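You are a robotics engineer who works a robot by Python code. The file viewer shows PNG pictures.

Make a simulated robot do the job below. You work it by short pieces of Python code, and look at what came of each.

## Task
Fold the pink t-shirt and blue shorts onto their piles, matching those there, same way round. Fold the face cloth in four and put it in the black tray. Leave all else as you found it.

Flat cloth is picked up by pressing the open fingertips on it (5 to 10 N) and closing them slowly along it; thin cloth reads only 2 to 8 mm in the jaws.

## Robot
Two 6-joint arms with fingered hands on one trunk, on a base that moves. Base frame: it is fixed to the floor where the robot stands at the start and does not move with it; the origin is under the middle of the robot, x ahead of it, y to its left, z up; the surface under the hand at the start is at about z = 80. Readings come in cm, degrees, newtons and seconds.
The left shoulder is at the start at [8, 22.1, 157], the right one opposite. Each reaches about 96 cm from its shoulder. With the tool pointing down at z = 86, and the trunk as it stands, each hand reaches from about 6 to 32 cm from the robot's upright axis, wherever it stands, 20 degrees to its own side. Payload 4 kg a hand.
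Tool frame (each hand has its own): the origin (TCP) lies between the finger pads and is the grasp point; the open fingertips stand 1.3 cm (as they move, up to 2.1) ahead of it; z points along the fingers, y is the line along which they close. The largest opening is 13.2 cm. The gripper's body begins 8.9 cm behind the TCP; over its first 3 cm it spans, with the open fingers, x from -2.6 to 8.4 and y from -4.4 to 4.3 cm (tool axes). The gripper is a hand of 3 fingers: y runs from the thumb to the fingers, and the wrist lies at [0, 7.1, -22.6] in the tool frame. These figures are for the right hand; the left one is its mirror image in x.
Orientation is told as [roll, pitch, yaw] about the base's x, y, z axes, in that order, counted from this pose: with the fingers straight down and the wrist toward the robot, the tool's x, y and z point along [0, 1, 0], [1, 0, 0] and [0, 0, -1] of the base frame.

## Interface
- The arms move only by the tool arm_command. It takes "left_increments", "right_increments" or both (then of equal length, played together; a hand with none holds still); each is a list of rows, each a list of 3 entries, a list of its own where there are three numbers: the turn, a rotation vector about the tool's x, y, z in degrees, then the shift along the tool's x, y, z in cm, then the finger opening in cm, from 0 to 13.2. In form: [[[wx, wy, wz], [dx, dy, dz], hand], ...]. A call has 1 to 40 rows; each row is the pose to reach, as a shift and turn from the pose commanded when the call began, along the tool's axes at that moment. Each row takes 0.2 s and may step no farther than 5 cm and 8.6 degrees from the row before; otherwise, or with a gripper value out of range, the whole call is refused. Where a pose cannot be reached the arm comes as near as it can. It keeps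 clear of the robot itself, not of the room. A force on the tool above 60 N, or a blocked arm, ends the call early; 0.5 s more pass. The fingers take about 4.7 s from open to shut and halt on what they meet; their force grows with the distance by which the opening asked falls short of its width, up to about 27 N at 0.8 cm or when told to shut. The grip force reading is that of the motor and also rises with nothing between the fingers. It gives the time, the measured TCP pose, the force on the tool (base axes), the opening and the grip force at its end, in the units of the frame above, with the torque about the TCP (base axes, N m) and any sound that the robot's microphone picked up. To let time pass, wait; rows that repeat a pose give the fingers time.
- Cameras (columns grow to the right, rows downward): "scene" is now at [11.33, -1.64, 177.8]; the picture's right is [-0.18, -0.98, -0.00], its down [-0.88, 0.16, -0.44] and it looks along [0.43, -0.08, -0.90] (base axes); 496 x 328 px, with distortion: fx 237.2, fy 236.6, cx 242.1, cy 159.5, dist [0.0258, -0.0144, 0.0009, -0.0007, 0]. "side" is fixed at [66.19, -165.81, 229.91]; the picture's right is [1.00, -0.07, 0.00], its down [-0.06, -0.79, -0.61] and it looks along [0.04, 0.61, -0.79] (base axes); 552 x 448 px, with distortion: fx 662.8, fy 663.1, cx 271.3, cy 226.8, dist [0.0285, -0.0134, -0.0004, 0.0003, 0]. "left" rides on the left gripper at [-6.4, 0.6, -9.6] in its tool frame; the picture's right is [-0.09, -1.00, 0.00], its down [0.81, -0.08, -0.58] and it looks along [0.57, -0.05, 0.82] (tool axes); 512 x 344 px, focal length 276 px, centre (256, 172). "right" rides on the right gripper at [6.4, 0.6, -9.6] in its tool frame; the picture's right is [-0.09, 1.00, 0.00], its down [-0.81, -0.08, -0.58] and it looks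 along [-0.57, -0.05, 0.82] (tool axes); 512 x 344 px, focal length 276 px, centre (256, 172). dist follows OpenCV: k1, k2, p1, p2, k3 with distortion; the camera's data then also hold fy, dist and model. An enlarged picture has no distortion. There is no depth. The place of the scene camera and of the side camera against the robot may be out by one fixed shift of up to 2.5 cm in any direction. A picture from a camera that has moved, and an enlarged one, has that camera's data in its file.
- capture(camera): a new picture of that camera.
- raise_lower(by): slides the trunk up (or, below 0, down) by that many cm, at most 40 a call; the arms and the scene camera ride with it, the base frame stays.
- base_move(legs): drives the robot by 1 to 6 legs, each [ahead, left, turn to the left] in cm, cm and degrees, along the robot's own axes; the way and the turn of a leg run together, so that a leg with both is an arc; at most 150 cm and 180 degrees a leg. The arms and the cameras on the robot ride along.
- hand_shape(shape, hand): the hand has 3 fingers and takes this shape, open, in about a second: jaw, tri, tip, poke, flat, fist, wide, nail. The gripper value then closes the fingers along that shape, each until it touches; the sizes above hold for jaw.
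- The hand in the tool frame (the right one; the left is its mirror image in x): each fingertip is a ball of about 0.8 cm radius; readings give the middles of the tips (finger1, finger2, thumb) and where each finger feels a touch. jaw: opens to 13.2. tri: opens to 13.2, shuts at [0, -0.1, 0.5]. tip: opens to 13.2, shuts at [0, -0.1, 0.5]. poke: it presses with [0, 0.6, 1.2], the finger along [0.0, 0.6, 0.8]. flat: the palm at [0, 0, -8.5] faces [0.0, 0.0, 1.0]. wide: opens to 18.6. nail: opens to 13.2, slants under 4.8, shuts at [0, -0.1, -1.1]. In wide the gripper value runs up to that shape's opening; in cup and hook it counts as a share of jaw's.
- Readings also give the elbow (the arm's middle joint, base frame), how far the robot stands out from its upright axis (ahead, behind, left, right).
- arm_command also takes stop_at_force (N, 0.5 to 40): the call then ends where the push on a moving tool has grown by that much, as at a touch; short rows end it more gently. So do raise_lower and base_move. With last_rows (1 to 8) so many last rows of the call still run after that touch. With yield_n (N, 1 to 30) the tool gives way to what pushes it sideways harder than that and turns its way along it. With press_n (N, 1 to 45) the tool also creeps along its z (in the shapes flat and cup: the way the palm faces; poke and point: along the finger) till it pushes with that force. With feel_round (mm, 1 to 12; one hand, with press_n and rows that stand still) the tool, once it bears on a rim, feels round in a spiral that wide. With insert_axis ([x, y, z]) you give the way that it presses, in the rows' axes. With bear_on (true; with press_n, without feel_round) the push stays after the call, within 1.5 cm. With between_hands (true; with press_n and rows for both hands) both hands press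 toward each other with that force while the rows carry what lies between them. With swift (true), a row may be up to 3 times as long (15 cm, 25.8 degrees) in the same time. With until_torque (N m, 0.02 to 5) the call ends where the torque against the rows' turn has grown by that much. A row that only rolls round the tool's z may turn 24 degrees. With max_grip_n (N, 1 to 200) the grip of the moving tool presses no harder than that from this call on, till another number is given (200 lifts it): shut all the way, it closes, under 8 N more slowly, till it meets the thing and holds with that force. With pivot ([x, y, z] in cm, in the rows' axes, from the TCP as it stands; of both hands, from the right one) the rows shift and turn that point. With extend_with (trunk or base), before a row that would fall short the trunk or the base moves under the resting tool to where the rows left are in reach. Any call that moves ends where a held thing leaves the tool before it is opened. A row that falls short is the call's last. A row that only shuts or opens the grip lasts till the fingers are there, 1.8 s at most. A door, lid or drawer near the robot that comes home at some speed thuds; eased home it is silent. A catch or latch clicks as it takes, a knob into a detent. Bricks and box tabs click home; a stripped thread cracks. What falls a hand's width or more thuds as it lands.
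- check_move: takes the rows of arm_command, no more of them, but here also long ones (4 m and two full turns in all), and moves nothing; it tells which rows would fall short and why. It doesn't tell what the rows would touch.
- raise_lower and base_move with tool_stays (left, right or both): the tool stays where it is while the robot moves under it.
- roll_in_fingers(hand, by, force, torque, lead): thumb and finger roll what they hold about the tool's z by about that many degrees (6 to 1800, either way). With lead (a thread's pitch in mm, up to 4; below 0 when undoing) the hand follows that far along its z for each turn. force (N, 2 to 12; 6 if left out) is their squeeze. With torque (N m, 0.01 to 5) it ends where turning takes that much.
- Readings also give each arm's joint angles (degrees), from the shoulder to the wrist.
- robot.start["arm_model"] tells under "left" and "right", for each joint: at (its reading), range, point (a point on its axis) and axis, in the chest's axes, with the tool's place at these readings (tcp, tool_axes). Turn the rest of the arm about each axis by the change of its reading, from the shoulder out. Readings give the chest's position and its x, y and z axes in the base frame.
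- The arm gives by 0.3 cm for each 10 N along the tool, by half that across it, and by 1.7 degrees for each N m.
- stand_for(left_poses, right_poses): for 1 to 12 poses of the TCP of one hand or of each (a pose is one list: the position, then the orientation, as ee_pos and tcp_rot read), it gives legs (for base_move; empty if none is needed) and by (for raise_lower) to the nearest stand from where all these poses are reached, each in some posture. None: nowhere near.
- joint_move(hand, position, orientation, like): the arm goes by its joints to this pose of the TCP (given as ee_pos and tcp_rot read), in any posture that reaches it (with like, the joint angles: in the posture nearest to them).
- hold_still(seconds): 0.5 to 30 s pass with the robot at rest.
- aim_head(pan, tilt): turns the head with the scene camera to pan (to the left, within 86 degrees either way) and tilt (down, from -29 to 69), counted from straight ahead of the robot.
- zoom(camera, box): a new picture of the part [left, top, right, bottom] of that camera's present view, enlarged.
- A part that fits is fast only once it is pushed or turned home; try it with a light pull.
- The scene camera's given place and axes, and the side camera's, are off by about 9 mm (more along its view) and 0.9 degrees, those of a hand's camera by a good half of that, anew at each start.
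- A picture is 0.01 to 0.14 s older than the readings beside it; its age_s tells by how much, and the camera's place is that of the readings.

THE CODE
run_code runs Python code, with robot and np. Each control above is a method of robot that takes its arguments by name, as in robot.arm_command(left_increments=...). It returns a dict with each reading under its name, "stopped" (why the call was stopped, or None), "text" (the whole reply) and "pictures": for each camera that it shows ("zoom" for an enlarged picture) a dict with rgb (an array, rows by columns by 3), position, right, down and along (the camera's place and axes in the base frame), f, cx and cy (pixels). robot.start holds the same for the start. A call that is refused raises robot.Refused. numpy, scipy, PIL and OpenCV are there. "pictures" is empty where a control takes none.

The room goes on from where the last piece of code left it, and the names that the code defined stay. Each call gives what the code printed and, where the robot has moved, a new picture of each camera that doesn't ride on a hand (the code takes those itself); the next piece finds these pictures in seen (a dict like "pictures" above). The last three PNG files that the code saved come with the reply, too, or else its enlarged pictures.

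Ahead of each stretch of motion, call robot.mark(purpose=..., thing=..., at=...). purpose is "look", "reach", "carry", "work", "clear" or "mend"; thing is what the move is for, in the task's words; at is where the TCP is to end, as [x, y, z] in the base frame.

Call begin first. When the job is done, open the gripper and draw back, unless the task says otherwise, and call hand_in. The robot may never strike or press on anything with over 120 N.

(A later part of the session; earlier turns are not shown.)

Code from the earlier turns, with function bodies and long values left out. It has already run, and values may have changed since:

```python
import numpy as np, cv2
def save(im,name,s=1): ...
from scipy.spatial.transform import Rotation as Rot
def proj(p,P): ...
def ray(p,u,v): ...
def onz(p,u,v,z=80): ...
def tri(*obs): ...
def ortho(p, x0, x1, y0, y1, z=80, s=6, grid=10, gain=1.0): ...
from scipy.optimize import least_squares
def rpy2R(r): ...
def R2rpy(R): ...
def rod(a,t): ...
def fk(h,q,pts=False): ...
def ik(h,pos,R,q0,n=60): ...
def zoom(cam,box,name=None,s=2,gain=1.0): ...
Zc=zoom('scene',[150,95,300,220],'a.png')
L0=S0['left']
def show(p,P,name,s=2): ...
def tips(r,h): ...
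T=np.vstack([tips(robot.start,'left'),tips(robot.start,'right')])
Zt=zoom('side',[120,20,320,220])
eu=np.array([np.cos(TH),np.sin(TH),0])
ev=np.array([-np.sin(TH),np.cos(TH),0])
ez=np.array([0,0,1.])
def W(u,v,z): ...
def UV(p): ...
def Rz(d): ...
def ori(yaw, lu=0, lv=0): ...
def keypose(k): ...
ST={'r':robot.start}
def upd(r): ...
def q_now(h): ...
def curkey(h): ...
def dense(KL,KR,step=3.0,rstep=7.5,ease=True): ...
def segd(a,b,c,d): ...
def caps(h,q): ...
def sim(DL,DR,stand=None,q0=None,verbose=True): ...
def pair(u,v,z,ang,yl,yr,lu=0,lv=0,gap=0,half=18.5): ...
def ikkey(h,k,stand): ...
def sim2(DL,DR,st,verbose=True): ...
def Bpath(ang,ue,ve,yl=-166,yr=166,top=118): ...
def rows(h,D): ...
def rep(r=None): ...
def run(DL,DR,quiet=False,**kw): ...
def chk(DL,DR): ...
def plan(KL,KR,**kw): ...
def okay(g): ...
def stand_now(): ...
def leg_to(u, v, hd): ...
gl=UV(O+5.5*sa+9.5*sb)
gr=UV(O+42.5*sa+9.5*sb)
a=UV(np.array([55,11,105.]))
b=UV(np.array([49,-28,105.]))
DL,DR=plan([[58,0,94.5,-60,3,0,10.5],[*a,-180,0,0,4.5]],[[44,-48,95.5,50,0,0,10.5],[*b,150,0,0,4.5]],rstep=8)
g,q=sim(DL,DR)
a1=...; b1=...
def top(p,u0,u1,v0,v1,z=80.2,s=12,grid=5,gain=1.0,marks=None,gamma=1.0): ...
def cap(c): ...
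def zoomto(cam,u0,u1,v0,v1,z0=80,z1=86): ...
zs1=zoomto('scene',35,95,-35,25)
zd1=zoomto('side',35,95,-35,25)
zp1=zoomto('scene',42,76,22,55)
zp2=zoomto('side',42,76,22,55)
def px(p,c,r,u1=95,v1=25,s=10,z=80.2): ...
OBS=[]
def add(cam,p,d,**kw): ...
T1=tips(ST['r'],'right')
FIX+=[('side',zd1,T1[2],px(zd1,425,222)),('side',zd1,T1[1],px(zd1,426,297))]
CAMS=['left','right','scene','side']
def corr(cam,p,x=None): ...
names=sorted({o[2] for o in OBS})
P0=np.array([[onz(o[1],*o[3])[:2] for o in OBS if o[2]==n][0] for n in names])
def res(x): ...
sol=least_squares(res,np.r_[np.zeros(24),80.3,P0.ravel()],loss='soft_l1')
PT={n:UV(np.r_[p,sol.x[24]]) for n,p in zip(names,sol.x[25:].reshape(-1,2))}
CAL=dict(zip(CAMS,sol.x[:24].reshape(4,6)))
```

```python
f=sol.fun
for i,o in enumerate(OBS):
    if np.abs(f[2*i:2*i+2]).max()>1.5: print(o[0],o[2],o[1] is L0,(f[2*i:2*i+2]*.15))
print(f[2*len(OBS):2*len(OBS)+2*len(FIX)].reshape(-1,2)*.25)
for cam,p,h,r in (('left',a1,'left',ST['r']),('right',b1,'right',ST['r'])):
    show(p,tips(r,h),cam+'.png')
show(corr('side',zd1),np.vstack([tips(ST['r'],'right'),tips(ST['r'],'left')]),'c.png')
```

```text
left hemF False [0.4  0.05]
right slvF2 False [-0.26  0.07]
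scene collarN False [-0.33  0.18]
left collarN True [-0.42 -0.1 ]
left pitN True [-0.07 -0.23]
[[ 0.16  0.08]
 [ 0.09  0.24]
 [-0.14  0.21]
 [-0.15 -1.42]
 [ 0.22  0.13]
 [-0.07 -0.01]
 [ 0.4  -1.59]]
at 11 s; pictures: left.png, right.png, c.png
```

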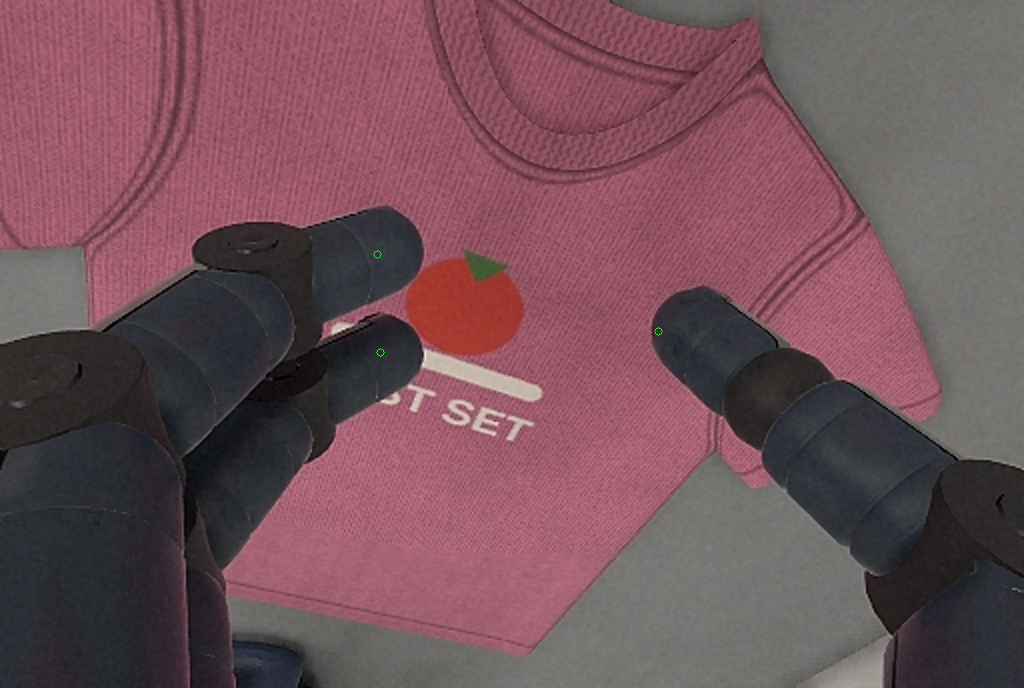

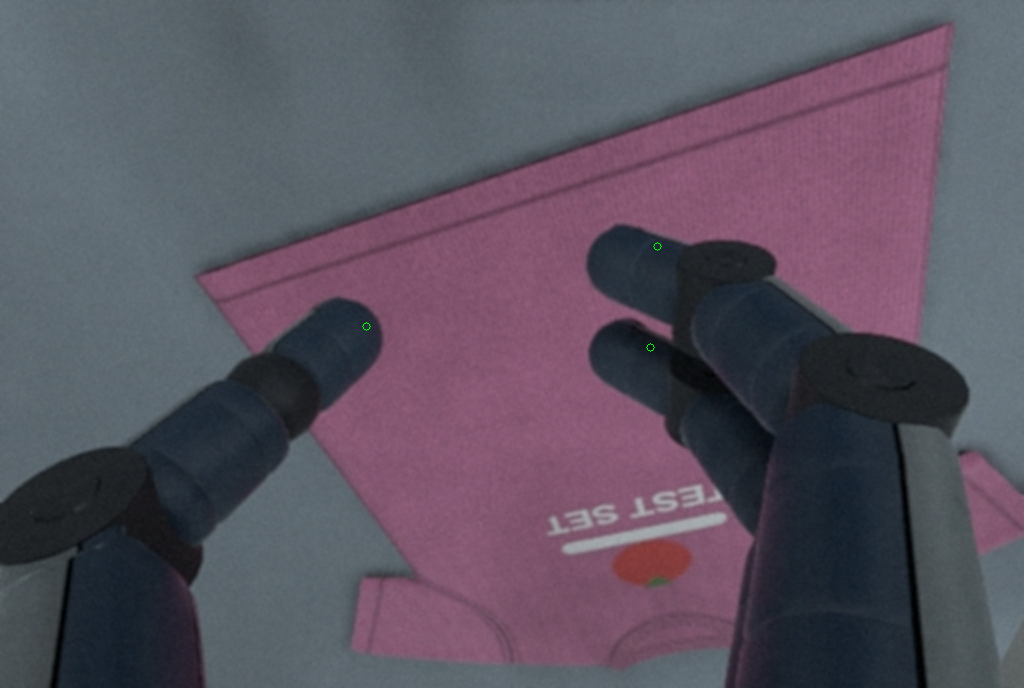

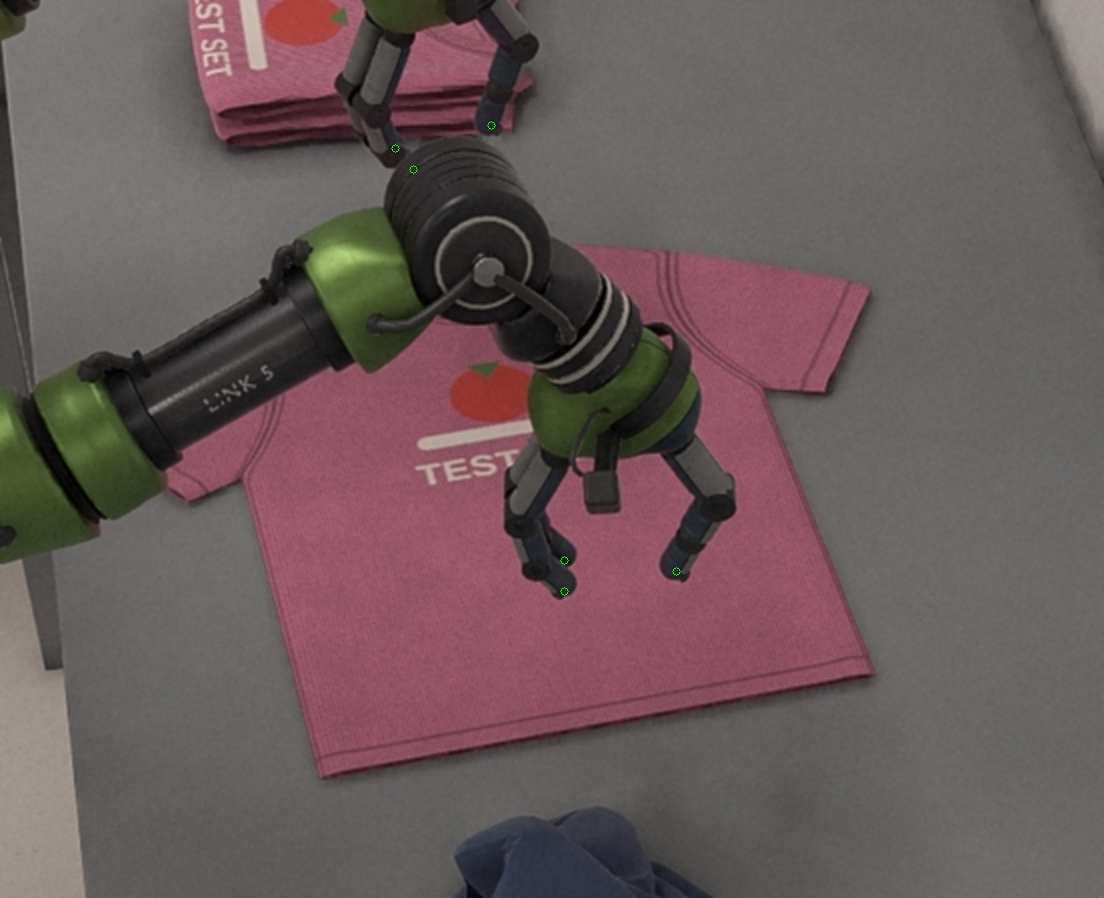

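```python
FIX[3]=('side',Zt,T[4],FIX[3][3]);FIX[6]=('side',zd1,T1[0],FIX[6][3])
TL=tips(ST['r'],'left')
FIX+=[('left',a1,TL[2],np.array([693,328])/2),('left',a1,TL[0],np.array([382,249])/2),('left',a1,TL[1],np.array([385,348])/2),('right',b1,T1[2],np.array([341,338])/2),('right',b1,T1[0],np.array([629,266])/2),('right',b1,T1[1],np.array([624,356])/2)]
sol=least_squares(res,np.r_[np.zeros(24),80.3,P0.ravel()],loss='soft_l1')
print(sol.x[:24].reshape(4,6),sol.x[24],np.abs(sol.fun).max(),sol.fun.std())
print(sol.fun[2*len(OBS):2*len(OBS)+2*len(FIX)].reshape(-1,2).T*.25)
PT={n:UV(np.r_[p,sol.x[24]]) for n,p in zip(names,sol.x[25:].reshape(-1,2))}
for n in PT:print(n,PT[n])
CAL=dict(zip(CAMS,sol.x[:24].reshape(4,6)))
def cap(c): return corr(c,robot.capture(camera=c)['pictures'][c])
def zoomc(cam,box): return corr(cam,robot.zoom(camera=cam,box=[int(b) for b in box])['pictures']['zoom'])
def zoomto(cam,u0,u1,v0,v1,z0=80,z1=86):
    p=cap(cam);P=np.array([W(u,v,z) for u in (u0,u1) for v in (v0,v1) for z in (z0,z1)]);uv=proj(p,P)
    H,Wd=p['rgb'].shape[:2]
    return zoomc(cam,[max(0,np.nanmin(uv[:,0])),max(0,np.nanmin(uv[:,1])),min(Wd,np.nanmax(uv[:,0])),min(H,np.nanmax(uv[:,1]))])
A=corr('scene',zp1);B=corr('side',zp2)
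for n,(p1,p2) in dict(tom=((371,343),(903,332)),barL=((287,392),(809,384)),barR=((449,395),(979,385))).items():
    X,e=tri((A,*px(zp1,*p1,u1=78,v1=58,s=15,z=85)),(B,*px(zp2,p2[0]-570,p2[1],u1=78,v1=58,s=15,z=85)));print(n,UV(X),e)
save(np.hstack([top(A,42,74,20,52,z=X[2],s=18,gain=1.3),top(B,42,74,20,52,z=X[2],s=18,gain=1.3)]),'c.png')
```

```text
[[-0.15 -0.2  -0.03 -0.42  0.04  1.34]
 [-0.18  0.55  0.18  0.46 -0.26 -0.42]
 [-0.22  0.23  0.24 -2.37 -0.81  0.45]
 [-0.11 -0.04  0.06  0.42 -0.23  1.72]] 80.50602896544616 4.479920902503428 0.8283013418848558
[[ 0.18  0.05 -0.05 -0.23  0.18 -0.15  0.32  0.14  0.03  0.03  0.08 -0.12 -0.1 ]
 [-0.04  0.1  -0.08  0.05  0.04 -0.23 -0.04 -0.05 -0.21  0.02 -0.03 -0.14 -0.02]]
barF [70.1 -3.7 80.5]
barN [58.8 -4.5 80.5]
collarF [68.5 14.8 80.5]
collarN [57.9 13.9 80.5]
hemF [ 82.8 -29.3  80.5]
hemN [ 50.  -31.7  80.5]
pitF [80.9 -3.2 80.5]
pitN [47.8 -5.4 80.5]
slvF1 [89.7  5.2 80.5]
slvF2 [84.9 -4.3 80.5]
slvN1 [38.   1.6 80.5]
slvN2 [44.2 -7.  80.5]
tomato [64.2 -0.5 80.5]
tom [56.3 35.9 83.9] [0.11 0.11]
barL [52.8 41.2 84.5] [0.12 0.12]
barR [52.7 30.6 84.1] [0.14 0.14]
at 11 s; pictures: c.png
```

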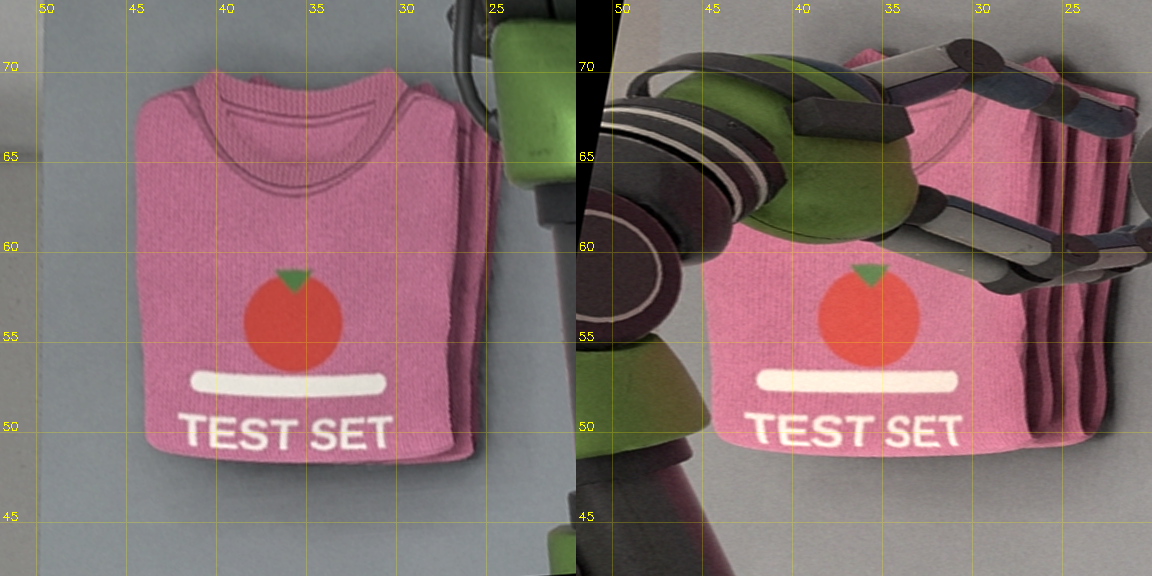

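```python
O2=np.array([63.2,14.35]);a2=np.array([.071,-.997]);b2=np.array([.997,.071])
gl=O2+5.3*a2+9.0*b2;gr=O2+42.3*a2+9.0*b2;print(gl,gr)
robot.mark(purpose='reach',thing='pink t-shirt',at=W(*gl,81.5).tolist())
DL,DR=plan([[gl[0]-1,gl[1],86,-164,0,0,4.5],[*gl,82.3,-165,0,0,4.5]],[[gr[0]-1,gr[1]-.3,86,173,0,0,4.5],[*gr,82.3,174,0,0,4.5]],step=2.5)
g,q=sim(DL,DR)
def still(gaps): return [[[0,0,0],[0,0,0],float(g)] for g in gaps]
if okay(g):
    run(DL,DR)
    r=upd(robot.arm_command(left_increments=still([4.5]*6),right_increments=still([4.5]*6),press_n=7));rep();print(r['text'])
```

```text
[72.55  9.7 ] [ 75.18 -27.18]
n 9 L err 0.0@6 mg 10 jump 5 | R err 0.0@8 mg 11 jump 4 | clear 18.6@7 [ -14.   21.   62.  -12.  -45. -161.] [   2.    7.   82.  -16.  -52. -155.]
t 13.1 stopped: None
  left [  72.5    9.7   82.2 -164.8   -0.1   -0. ] gap 4.48 grip 0.1 F [1.1, 0.1, 0.1] q [ -14.   20.   64.  -12.  -46. -161.]
  right [ 75.1 -27.2  82.2 173.9  -0.3   0. ] gap 4.45 grip 0.2 F [-0.4, 0.5, 0.4] q [   2.    7.   82.  -16.  -52. -155.]
t 14.8 stopped: None
  left [  72.5    9.7   81.6 -164.9   -0.1   -0. ] gap 4.48 grip 0.0 F [-1.7, 0.6, 7.6] q [ -14.   21.   62.  -12.  -44. -161.]
  right [ 75.1 -27.2  81.6 173.9  -0.3   0.1] gap 4.48 grip 0.2 F [-0.6, 0.6, 6.3] q [   2.    7.   81.  -16.  -51. -155.]
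time_s: 14.8
left_ee_pos: [71.01, 17.45, 81.6]
left_tcp_rot: [0.0, -0.1, -158.7]
left_contact_force: [-1.7, 0.6, 7.6]
left_mean force: [-0.46, 0.33, 3.52]
left_moment: [-0.11, 0.13, -0.02]
left_finger_gap: 4.48
left_gripper_force: 0.0
left_shape: jaw
left_fingertips: [[-1.16, 3.04, 0.6], [1.15, 3.1, 0.56], [-0.06, -3.12, 0.34]]
left_joint angles: [-13.5, 21.0, 0.0, 61.7, -12.4, -44.2, -160.7]
left_elbow: [31.2, 10.3, 112.4]
right_ee_pos: [77.59, -18.92, 81.61]
right_tcp_rot: [-0.1, -0.3, -179.9]
right_contact_force: [-0.6, 0.6, 6.3]
right_mean force: [-0.16, 0.65, 3.42]
right_moment: [-0.1, 0.15, 0.0]
right_finger_gap: 4.48
right_gripper_force: 0.2
right_shape: jaw
right_fingertips: [[1.21, 3.1, 0.46], [-1.24, 3.05, 0.44], [-0.01, -3.13, 0.44]]
right_joint angles: [1.9, 7.2, 0.0, 80.9, -15.8, -51.0, -154.6]
right_elbow: [38.4, -30.4, 109.3]
left joints allow a turn about the tool's z of: [0.0, -80.0]
right joints allow a turn about the tool's z of: [330.0, -10.0]
trunk travel left (down, up): [-71.2, 12.8]
robot x, y, heading: [14.99, -15.58, 21.5]
stands out: [71.0, 29.0, 31.0, 34.0]
chest position: [15.14, -15.49, 145.98]
chest axes: [[0.9312, 0.3645, -0.0013], [-0.3645, 0.9312, 0.0001], [0.0012, 0.0003, 1.0]]
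head pan, tilt: [-10.4, 63.6]
at 15 s; pictures: scene, side
```

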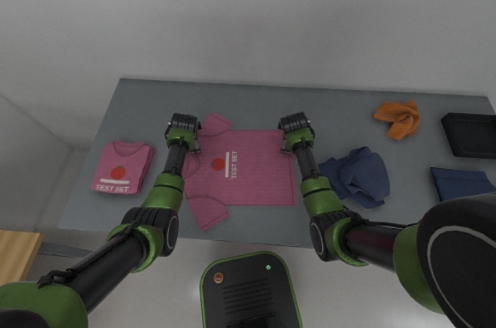

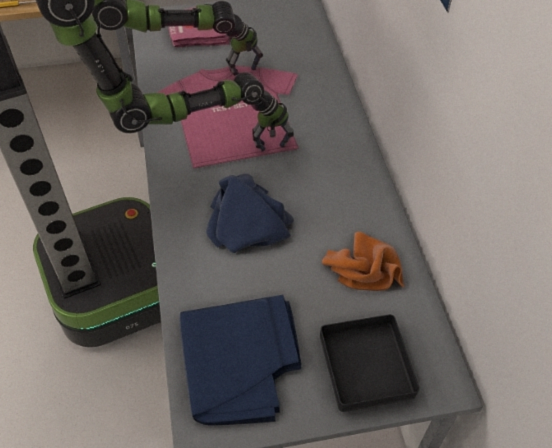

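```python
def hands(name='a.png',s=1.2,gain=1.2):
    a=cap('left');b=cap('right');save(np.clip(np.hstack([a['rgb'],b['rgb']])*gain,0,255),name,s);return a,b
hands('a.png')
gs=list(np.linspace(4.1,0,10))+[0,0]
r=upd(robot.arm_command(left_increments=still(gs),right_increments=still(gs),press_n=7));ST['left_gap']=ST['right_gap']=0;rep();print(r['left_fingertips'],r['right_fingertips'])
hands('b.png')
z=zoomto('side',40,92,-33,18);save(z['rgb'],'c.png',2)
```

```text
t 20.6 stopped: None
  left [  72.5    9.6   81.3 -164.8   -0.     0. ] gap 1.09 grip 26.8 F [-0.7, -1.0, 6.5] q [ -14.   21.   61.  -13.  -44. -160.]
  right [ 75.1 -27.1  81.3 173.9  -0.1   0. ] gap 1.15 grip 26.6 F [-0.9, 1.0, 6.8] q [   2.    7.   80.  -16.  -50. -154.]
[[-1.26, 0.74, 0.24], [1.13, 0.81, 0.2], [0.01, -0.68, -0.01]] [[1.18, 0.76, 0.32], [-1.19, 0.64, 0.21], [0.02, -0.71, 0.0]]
at 21 s; pictures: scene, side, a.png, b.png, c.png
```

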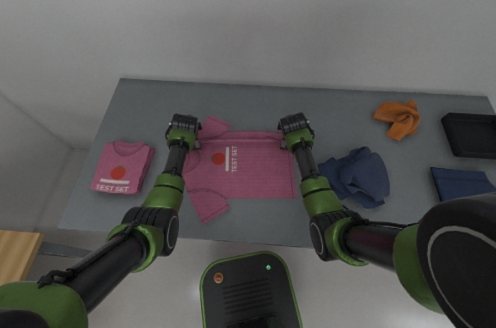

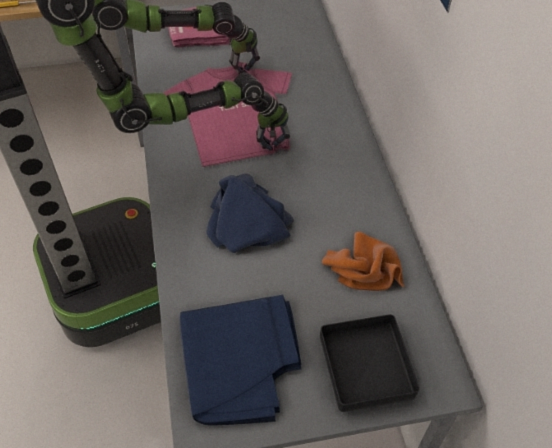

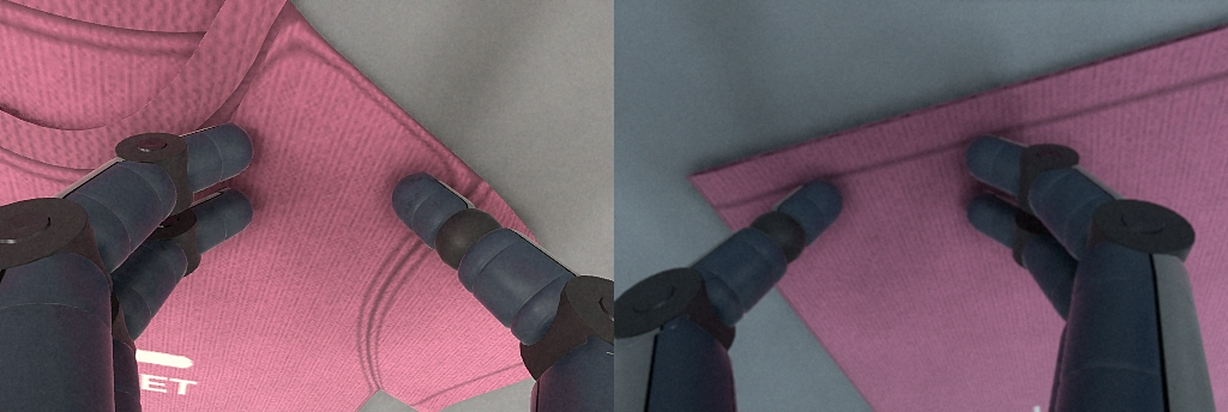

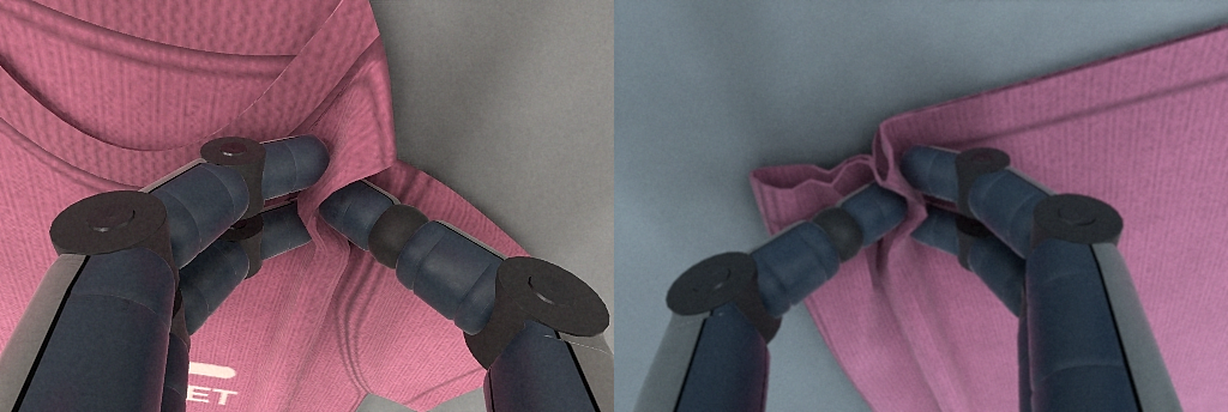

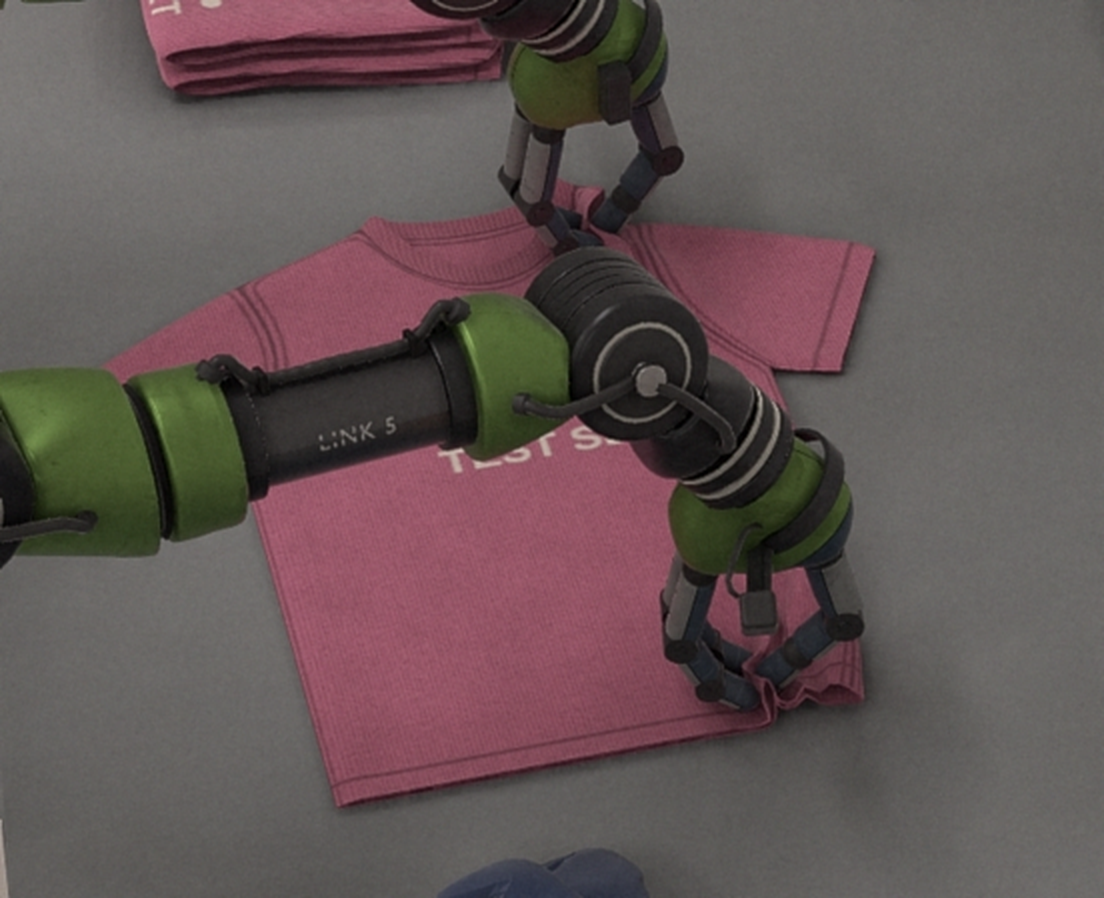

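```python
c=(gl+gr)/2
ang=25;d=np.array([np.cos(np.radians(ang)),np.sin(np.radians(ang))]);e=np.array([51,-7.5])
yl,yr=-169,166
def P(t,z,lean,half=18.6): return pair(*(e+t*d),z,ang,yl+ang,yr+ang,lean*d[0],lean*d[1],0,half)
m=(c+e+35*d)/2
K1=[pair(c[0]+.5,c[1]+.5,87,5,yl+5,175,half=18.5),pair(*m,101,14,yl+14,yr+16,half=18.6),P(35,116.5,0)]
K2=[P(28,112.5,6),P(16,98.5,15),P(5,86.5,22),P(0,83,24)]
DL,DR=plan([k[0] for k in K1+K2],[k[1] for k in K1+K2]);g,q=sim(DL,DR)
if okay(g):
    robot.mark(purpose='work',thing='pink t-shirt',at=W(*K1[-1][0][:3]).tolist())
    DL,DR=plan([k[0] for k in K1],[k[1] for k in K1],step=2.3)
    run(DL,DR)
    hands('b.png')
    z=zoomto('side',50,100,-25,28,80,120);save(z['rgb'],'c.png',2)
```

```text
n 33 L err 0.0@14 mg 8 jump 10 | R err 0.0@0 mg 3 jump 10 | clear 18.2@12 [-33. -32. 109. -66. -49. -90.] [  -6.  -27.  106.  -20.  -17. -152.]
t 26.2 stopped: None
  left [  75.    24.2  116.2 -144.5   -0.    -0.1] gap 0.93 grip 27.1 F [0.5, -1.3, 0.0] q [  -1.   40.   91.  -13.  -92. -164.]
  right [ 90.5  -9.5 116.2 190.9   0.2  -0.1] gap 1.09 grip 27.7 F [-0.7, 0.2, -0.2] q [  -9.   49.   73.   -9.  -82. -169.]
at 26 s; pictures: scene, side, b.png, c.png
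```

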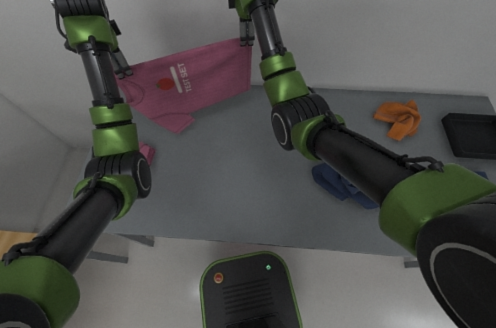

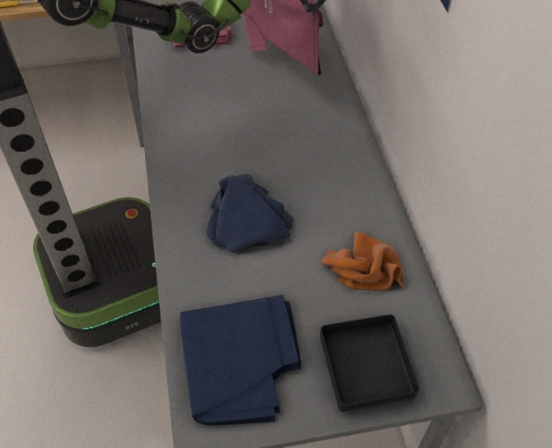

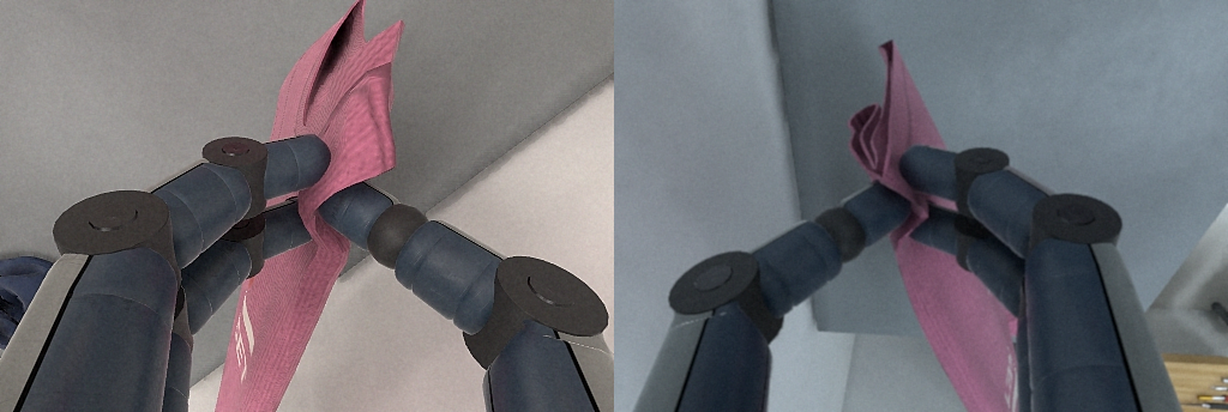

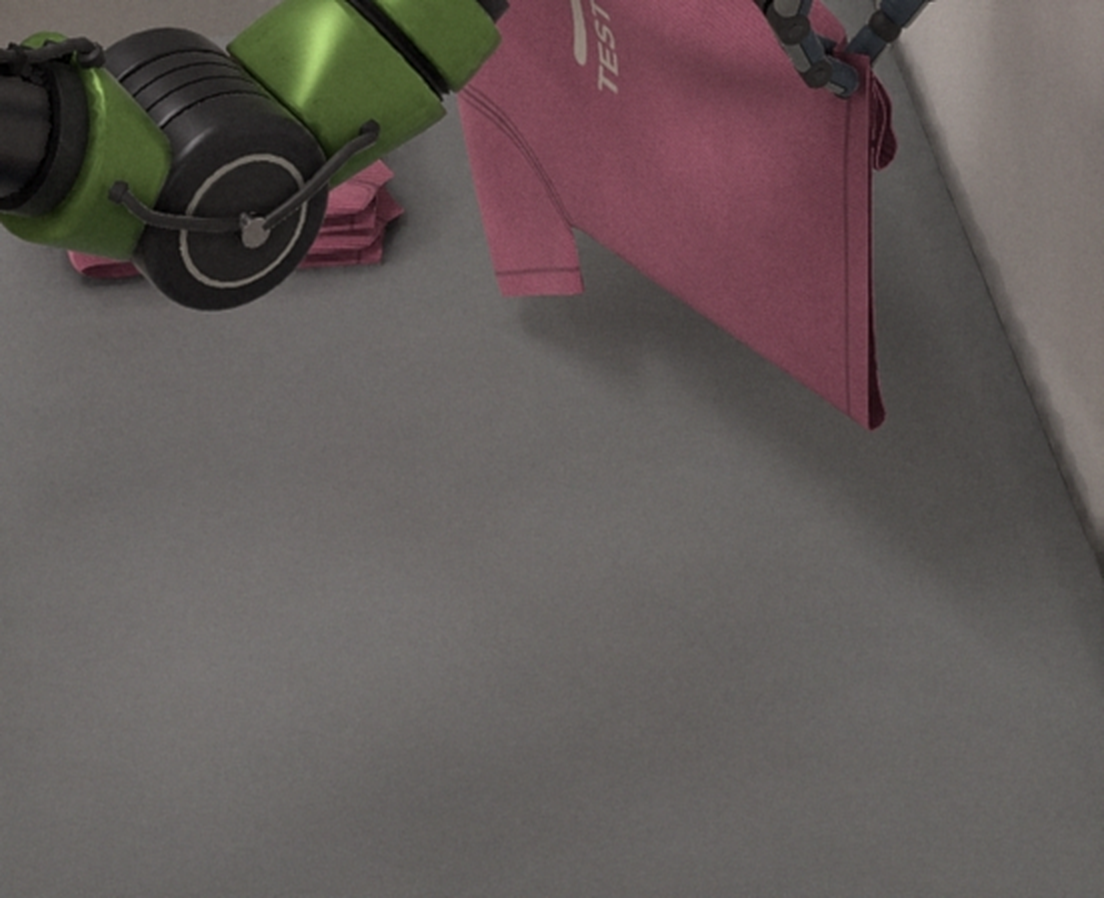

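```python
K2=[P(33,113,0),P(27,108.5,4),P(17,99,12),P(6,88.5,20),P(-1.5,83,26)]
DL,DR=plan([k[0] for k in K2],[k[1] for k in K2],step=2.2);g,q=sim(DL,DR)
if okay(g):
    robot.mark(purpose='work',thing='pink t-shirt',at=W(*K2[-1][0][:3]).tolist())
    run(DL,DR)
    hands('b.png')
    z=zoomto('side',35,90,-30,28,80,90);save(z['rgb'],'c.png',2)
    z=zoomto('scene',35,90,-35,28,80,82);save(top(z,35,90,-35,28,z=80.5,s=14,gain=1.3),'a.png')
```

```text
n 25 L err 0.0@0 mg 9 jump 9 | R err 0.0@22 mg 3 jump 5 | clear 18.2@2 [-40. -35. 109. -71. -55. -83.] [  -6.  -31.  107.  -24.  -12. -147.]
t 32.8 stopped: None
  left [  41.8    8.6   82.9 -143.7   23.4   11.2] gap 0.93 grip 26.8 F [0.5, -1.8, 0.5] q [-40. -34. 109. -71. -55. -83.]
  right [ 57.5 -25.2  83.1 191.3  23.2  11.1] gap 1.09 grip 26.8 F [-0.7, 1.8, -0.6] q [  -5.  -31.  108.  -20.  -13. -152.]
at 33 s; pictures: scene, side, b.png, c.png, a.png
```

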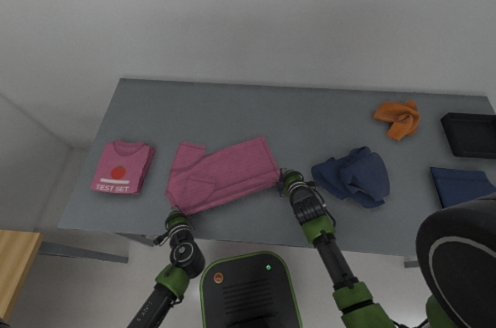

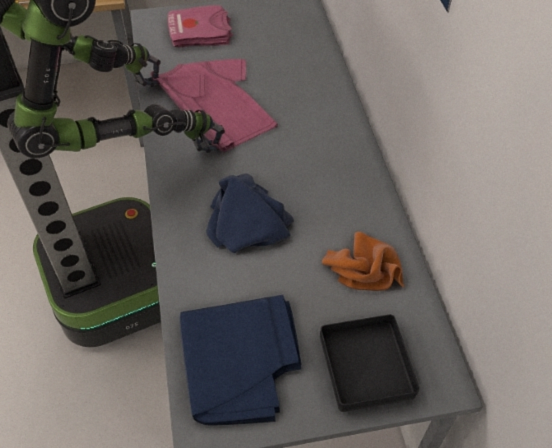

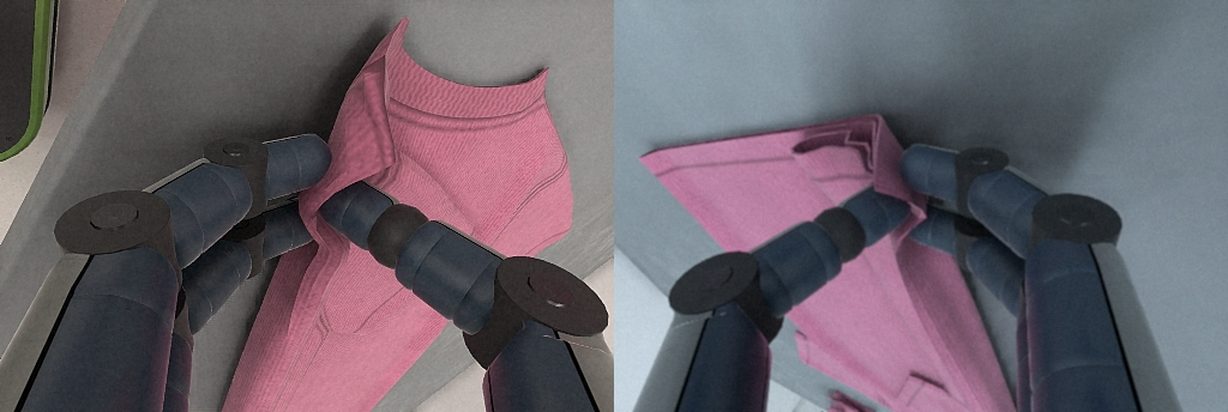

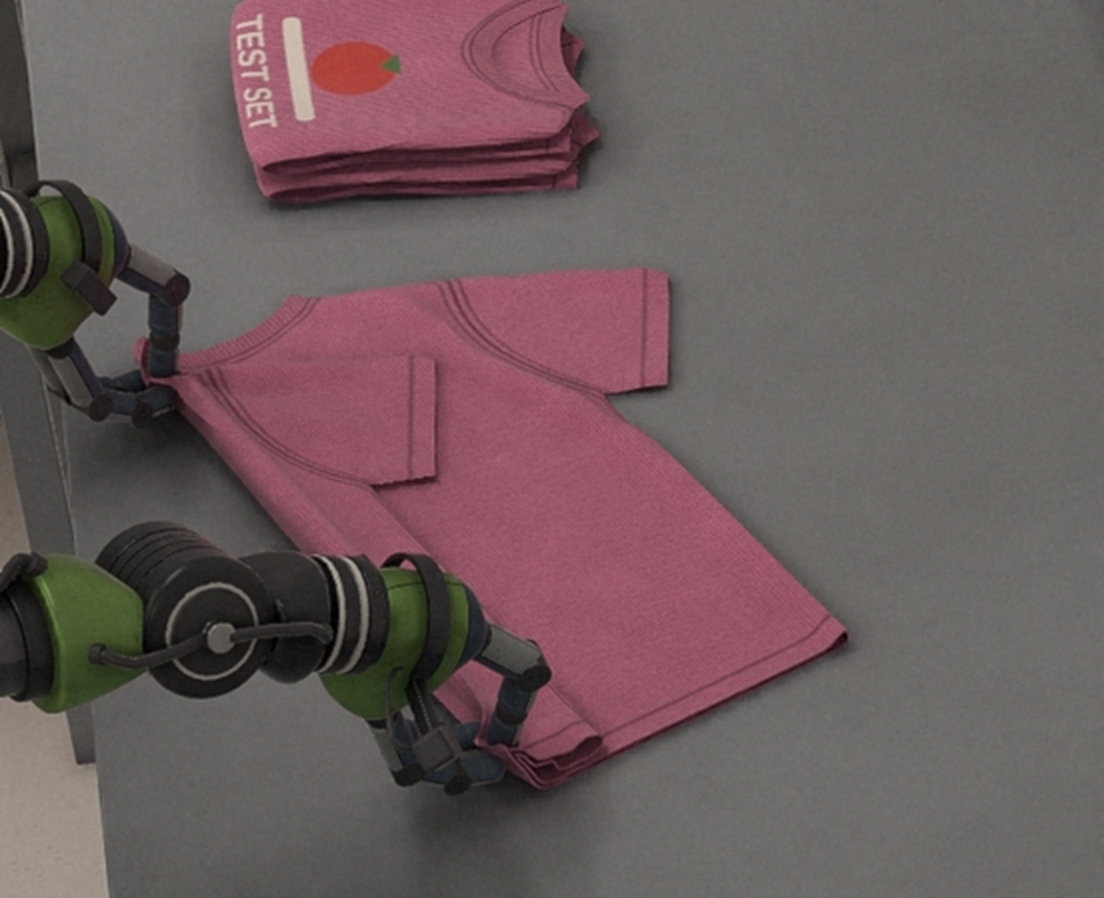

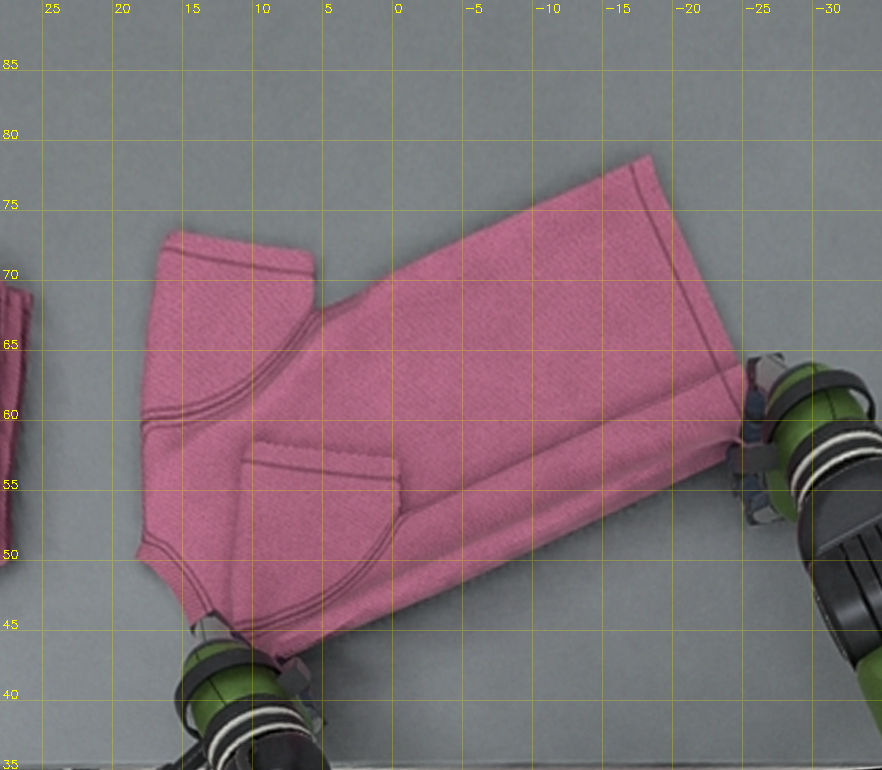

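```python
nn=np.array([-d[1],d[0]])
def TN(t,n,z,yaw,lean=0,gap=0): return [*(e+t*d+n*nn),z,yaw,lean*d[0],lean*d[1],gap]
KL=[TN(-2.8,18.6,83.1,yl+ang,26,3.5),TN(-4.5,18.6,87,yl+ang,22,3.5),TN(5,15,92,-150,10,3.5),TN(20,9,90,-165,0,3.5)]
KR=[TN(-2.8,-18.6,83.1,yr+ang,26,3.5),TN(-4.5,-18.6,87,yr+ang,22,3.5),TN(4,-19,92,191,10,3.5),TN(15,-19.5,90,191,0,3.5)]
DL,DR=plan(KL,KR);g,q=sim(DL,DR)
if okay(g):
    robot.mark(purpose='reach',thing='pink t-shirt',at=W(*KL[-1][:3]).tolist())
    run(DL,DR)
    a1,b1=hands('b.png')
    z=zoomto('side',35,90,-30,28,80,90);save(z['rgb'],'c.png',2)
    z=zoomto('scene',35,90,-35,28,80,82);save(top(z,35,90,-35,28,z=80.5,s=14,gain=1.3),'a.png')
```

```text
n 18 L err 0.0@5 mg 7 jump 14 | R err 0.0@17 mg 4 jump 9 | clear 12.6@17 [ -14.    9.   92.  -10.  -63. -165.] [  -7.    7.   94.   -8.  -63. -168.]
t 37.6 stopped: None
  left [  65.4    9.1   90.  -165.1    0.1   -0.2] gap 3.49 grip 0.1 F [-0.3, -0.5, 0.7] q [ -14.    8.   94.  -10.  -63. -165.]
  right [ 72.8 -18.8  90.  190.7   0.4   0.2] gap 3.46 grip 0.1 F [0.2, 0.5, 0.7] q [  -7.    6.   96.   -8.  -63. -167.]
at 38 s; pictures: scene, side, b.png, c.png, a.png
```

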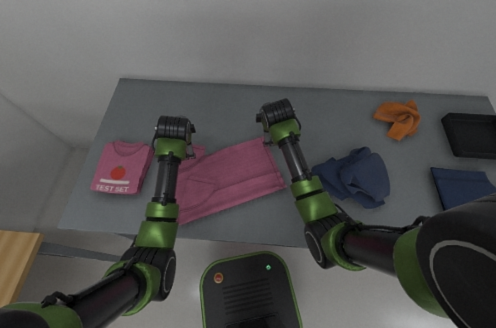

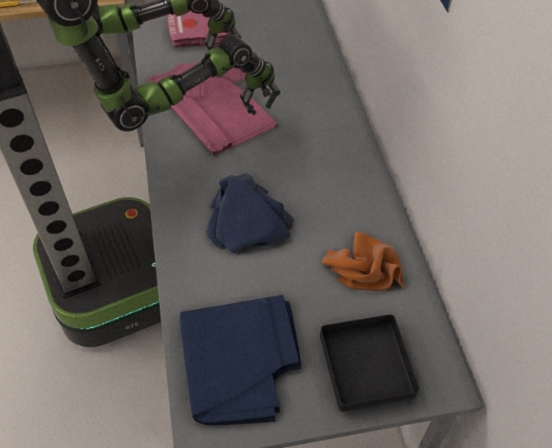

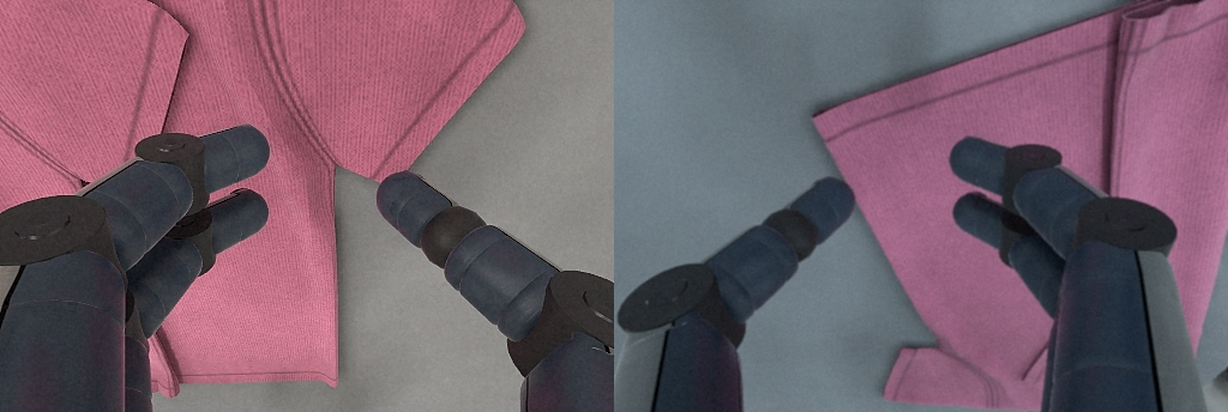

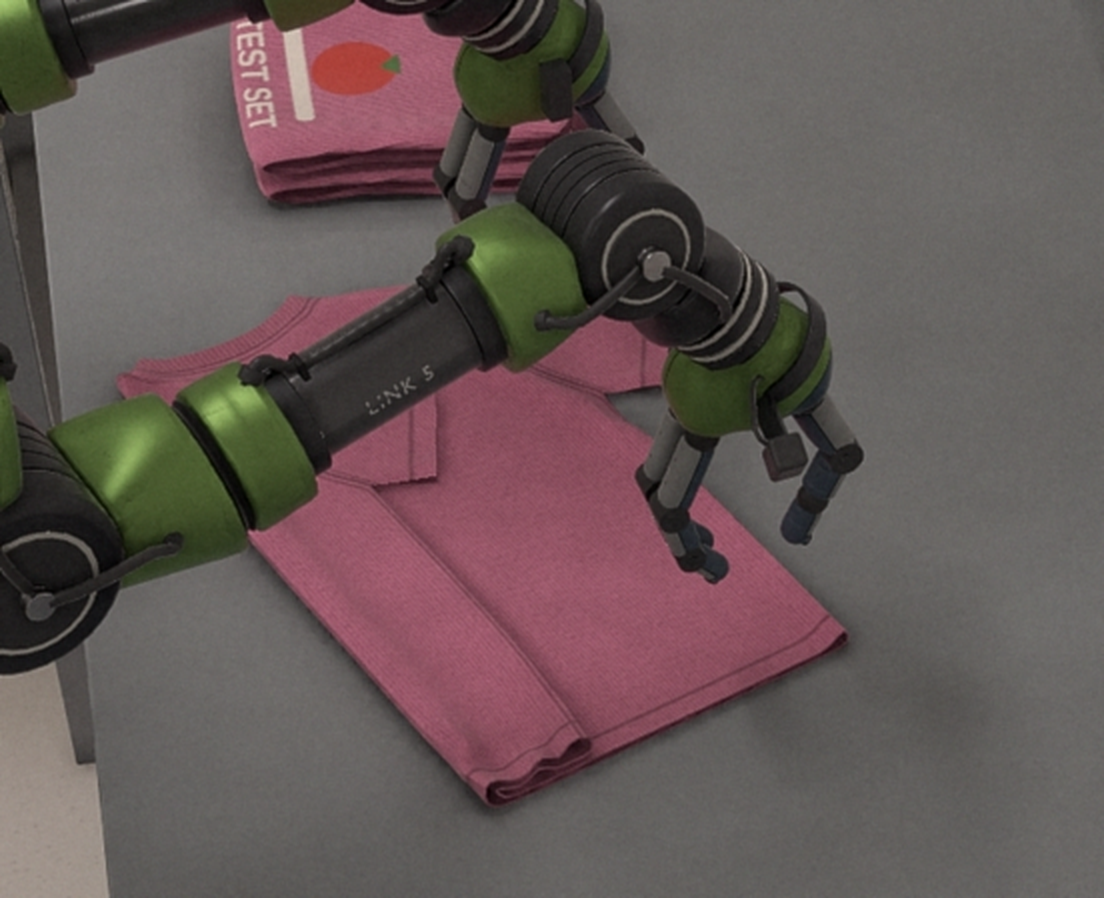

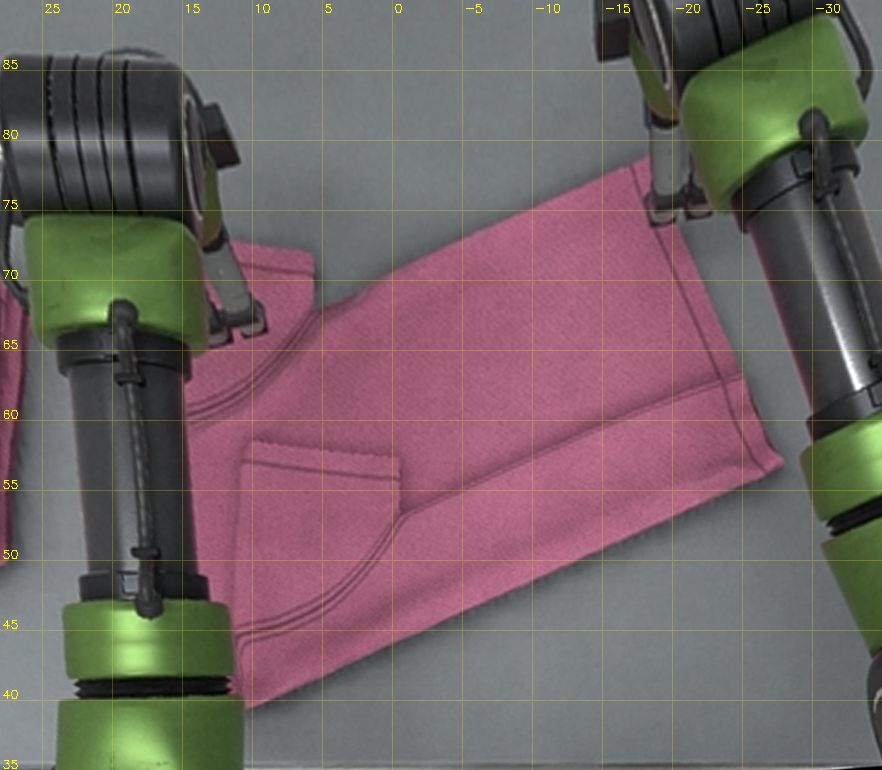

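```python
def tipsof(k,h):
    p,R=keypose(k);y=k[6]/2+0.87
    return UV(p+np.array([[1.2,y,.5],[-1.2,y,.5],[0,-y,.45]])@R.T)
kl=TN(24.9,8.5,82,-167,0,3.0);kr=TN(18.6,-19.4,82,192,0,2.7)
mk=np.vstack([tipsof(kl,'left'),tipsof(kr,'right')])
save(np.hstack([top(a1,52,84,-5,22,z=80.5,s=20,marks=mk,gain=1.2),top(b1,52,84,-30,-3,z=80.5,s=20,marks=mk,gain=1.3)]),'a.png')
z=zoomto('side',50,84,-32,-5,80,82);save(top(z,52,84,-30,-3,z=80.5,s=20,marks=mk,gain=1.3),'b.png')
```

```text
at 38 s; pictures: a.png, b.png
```

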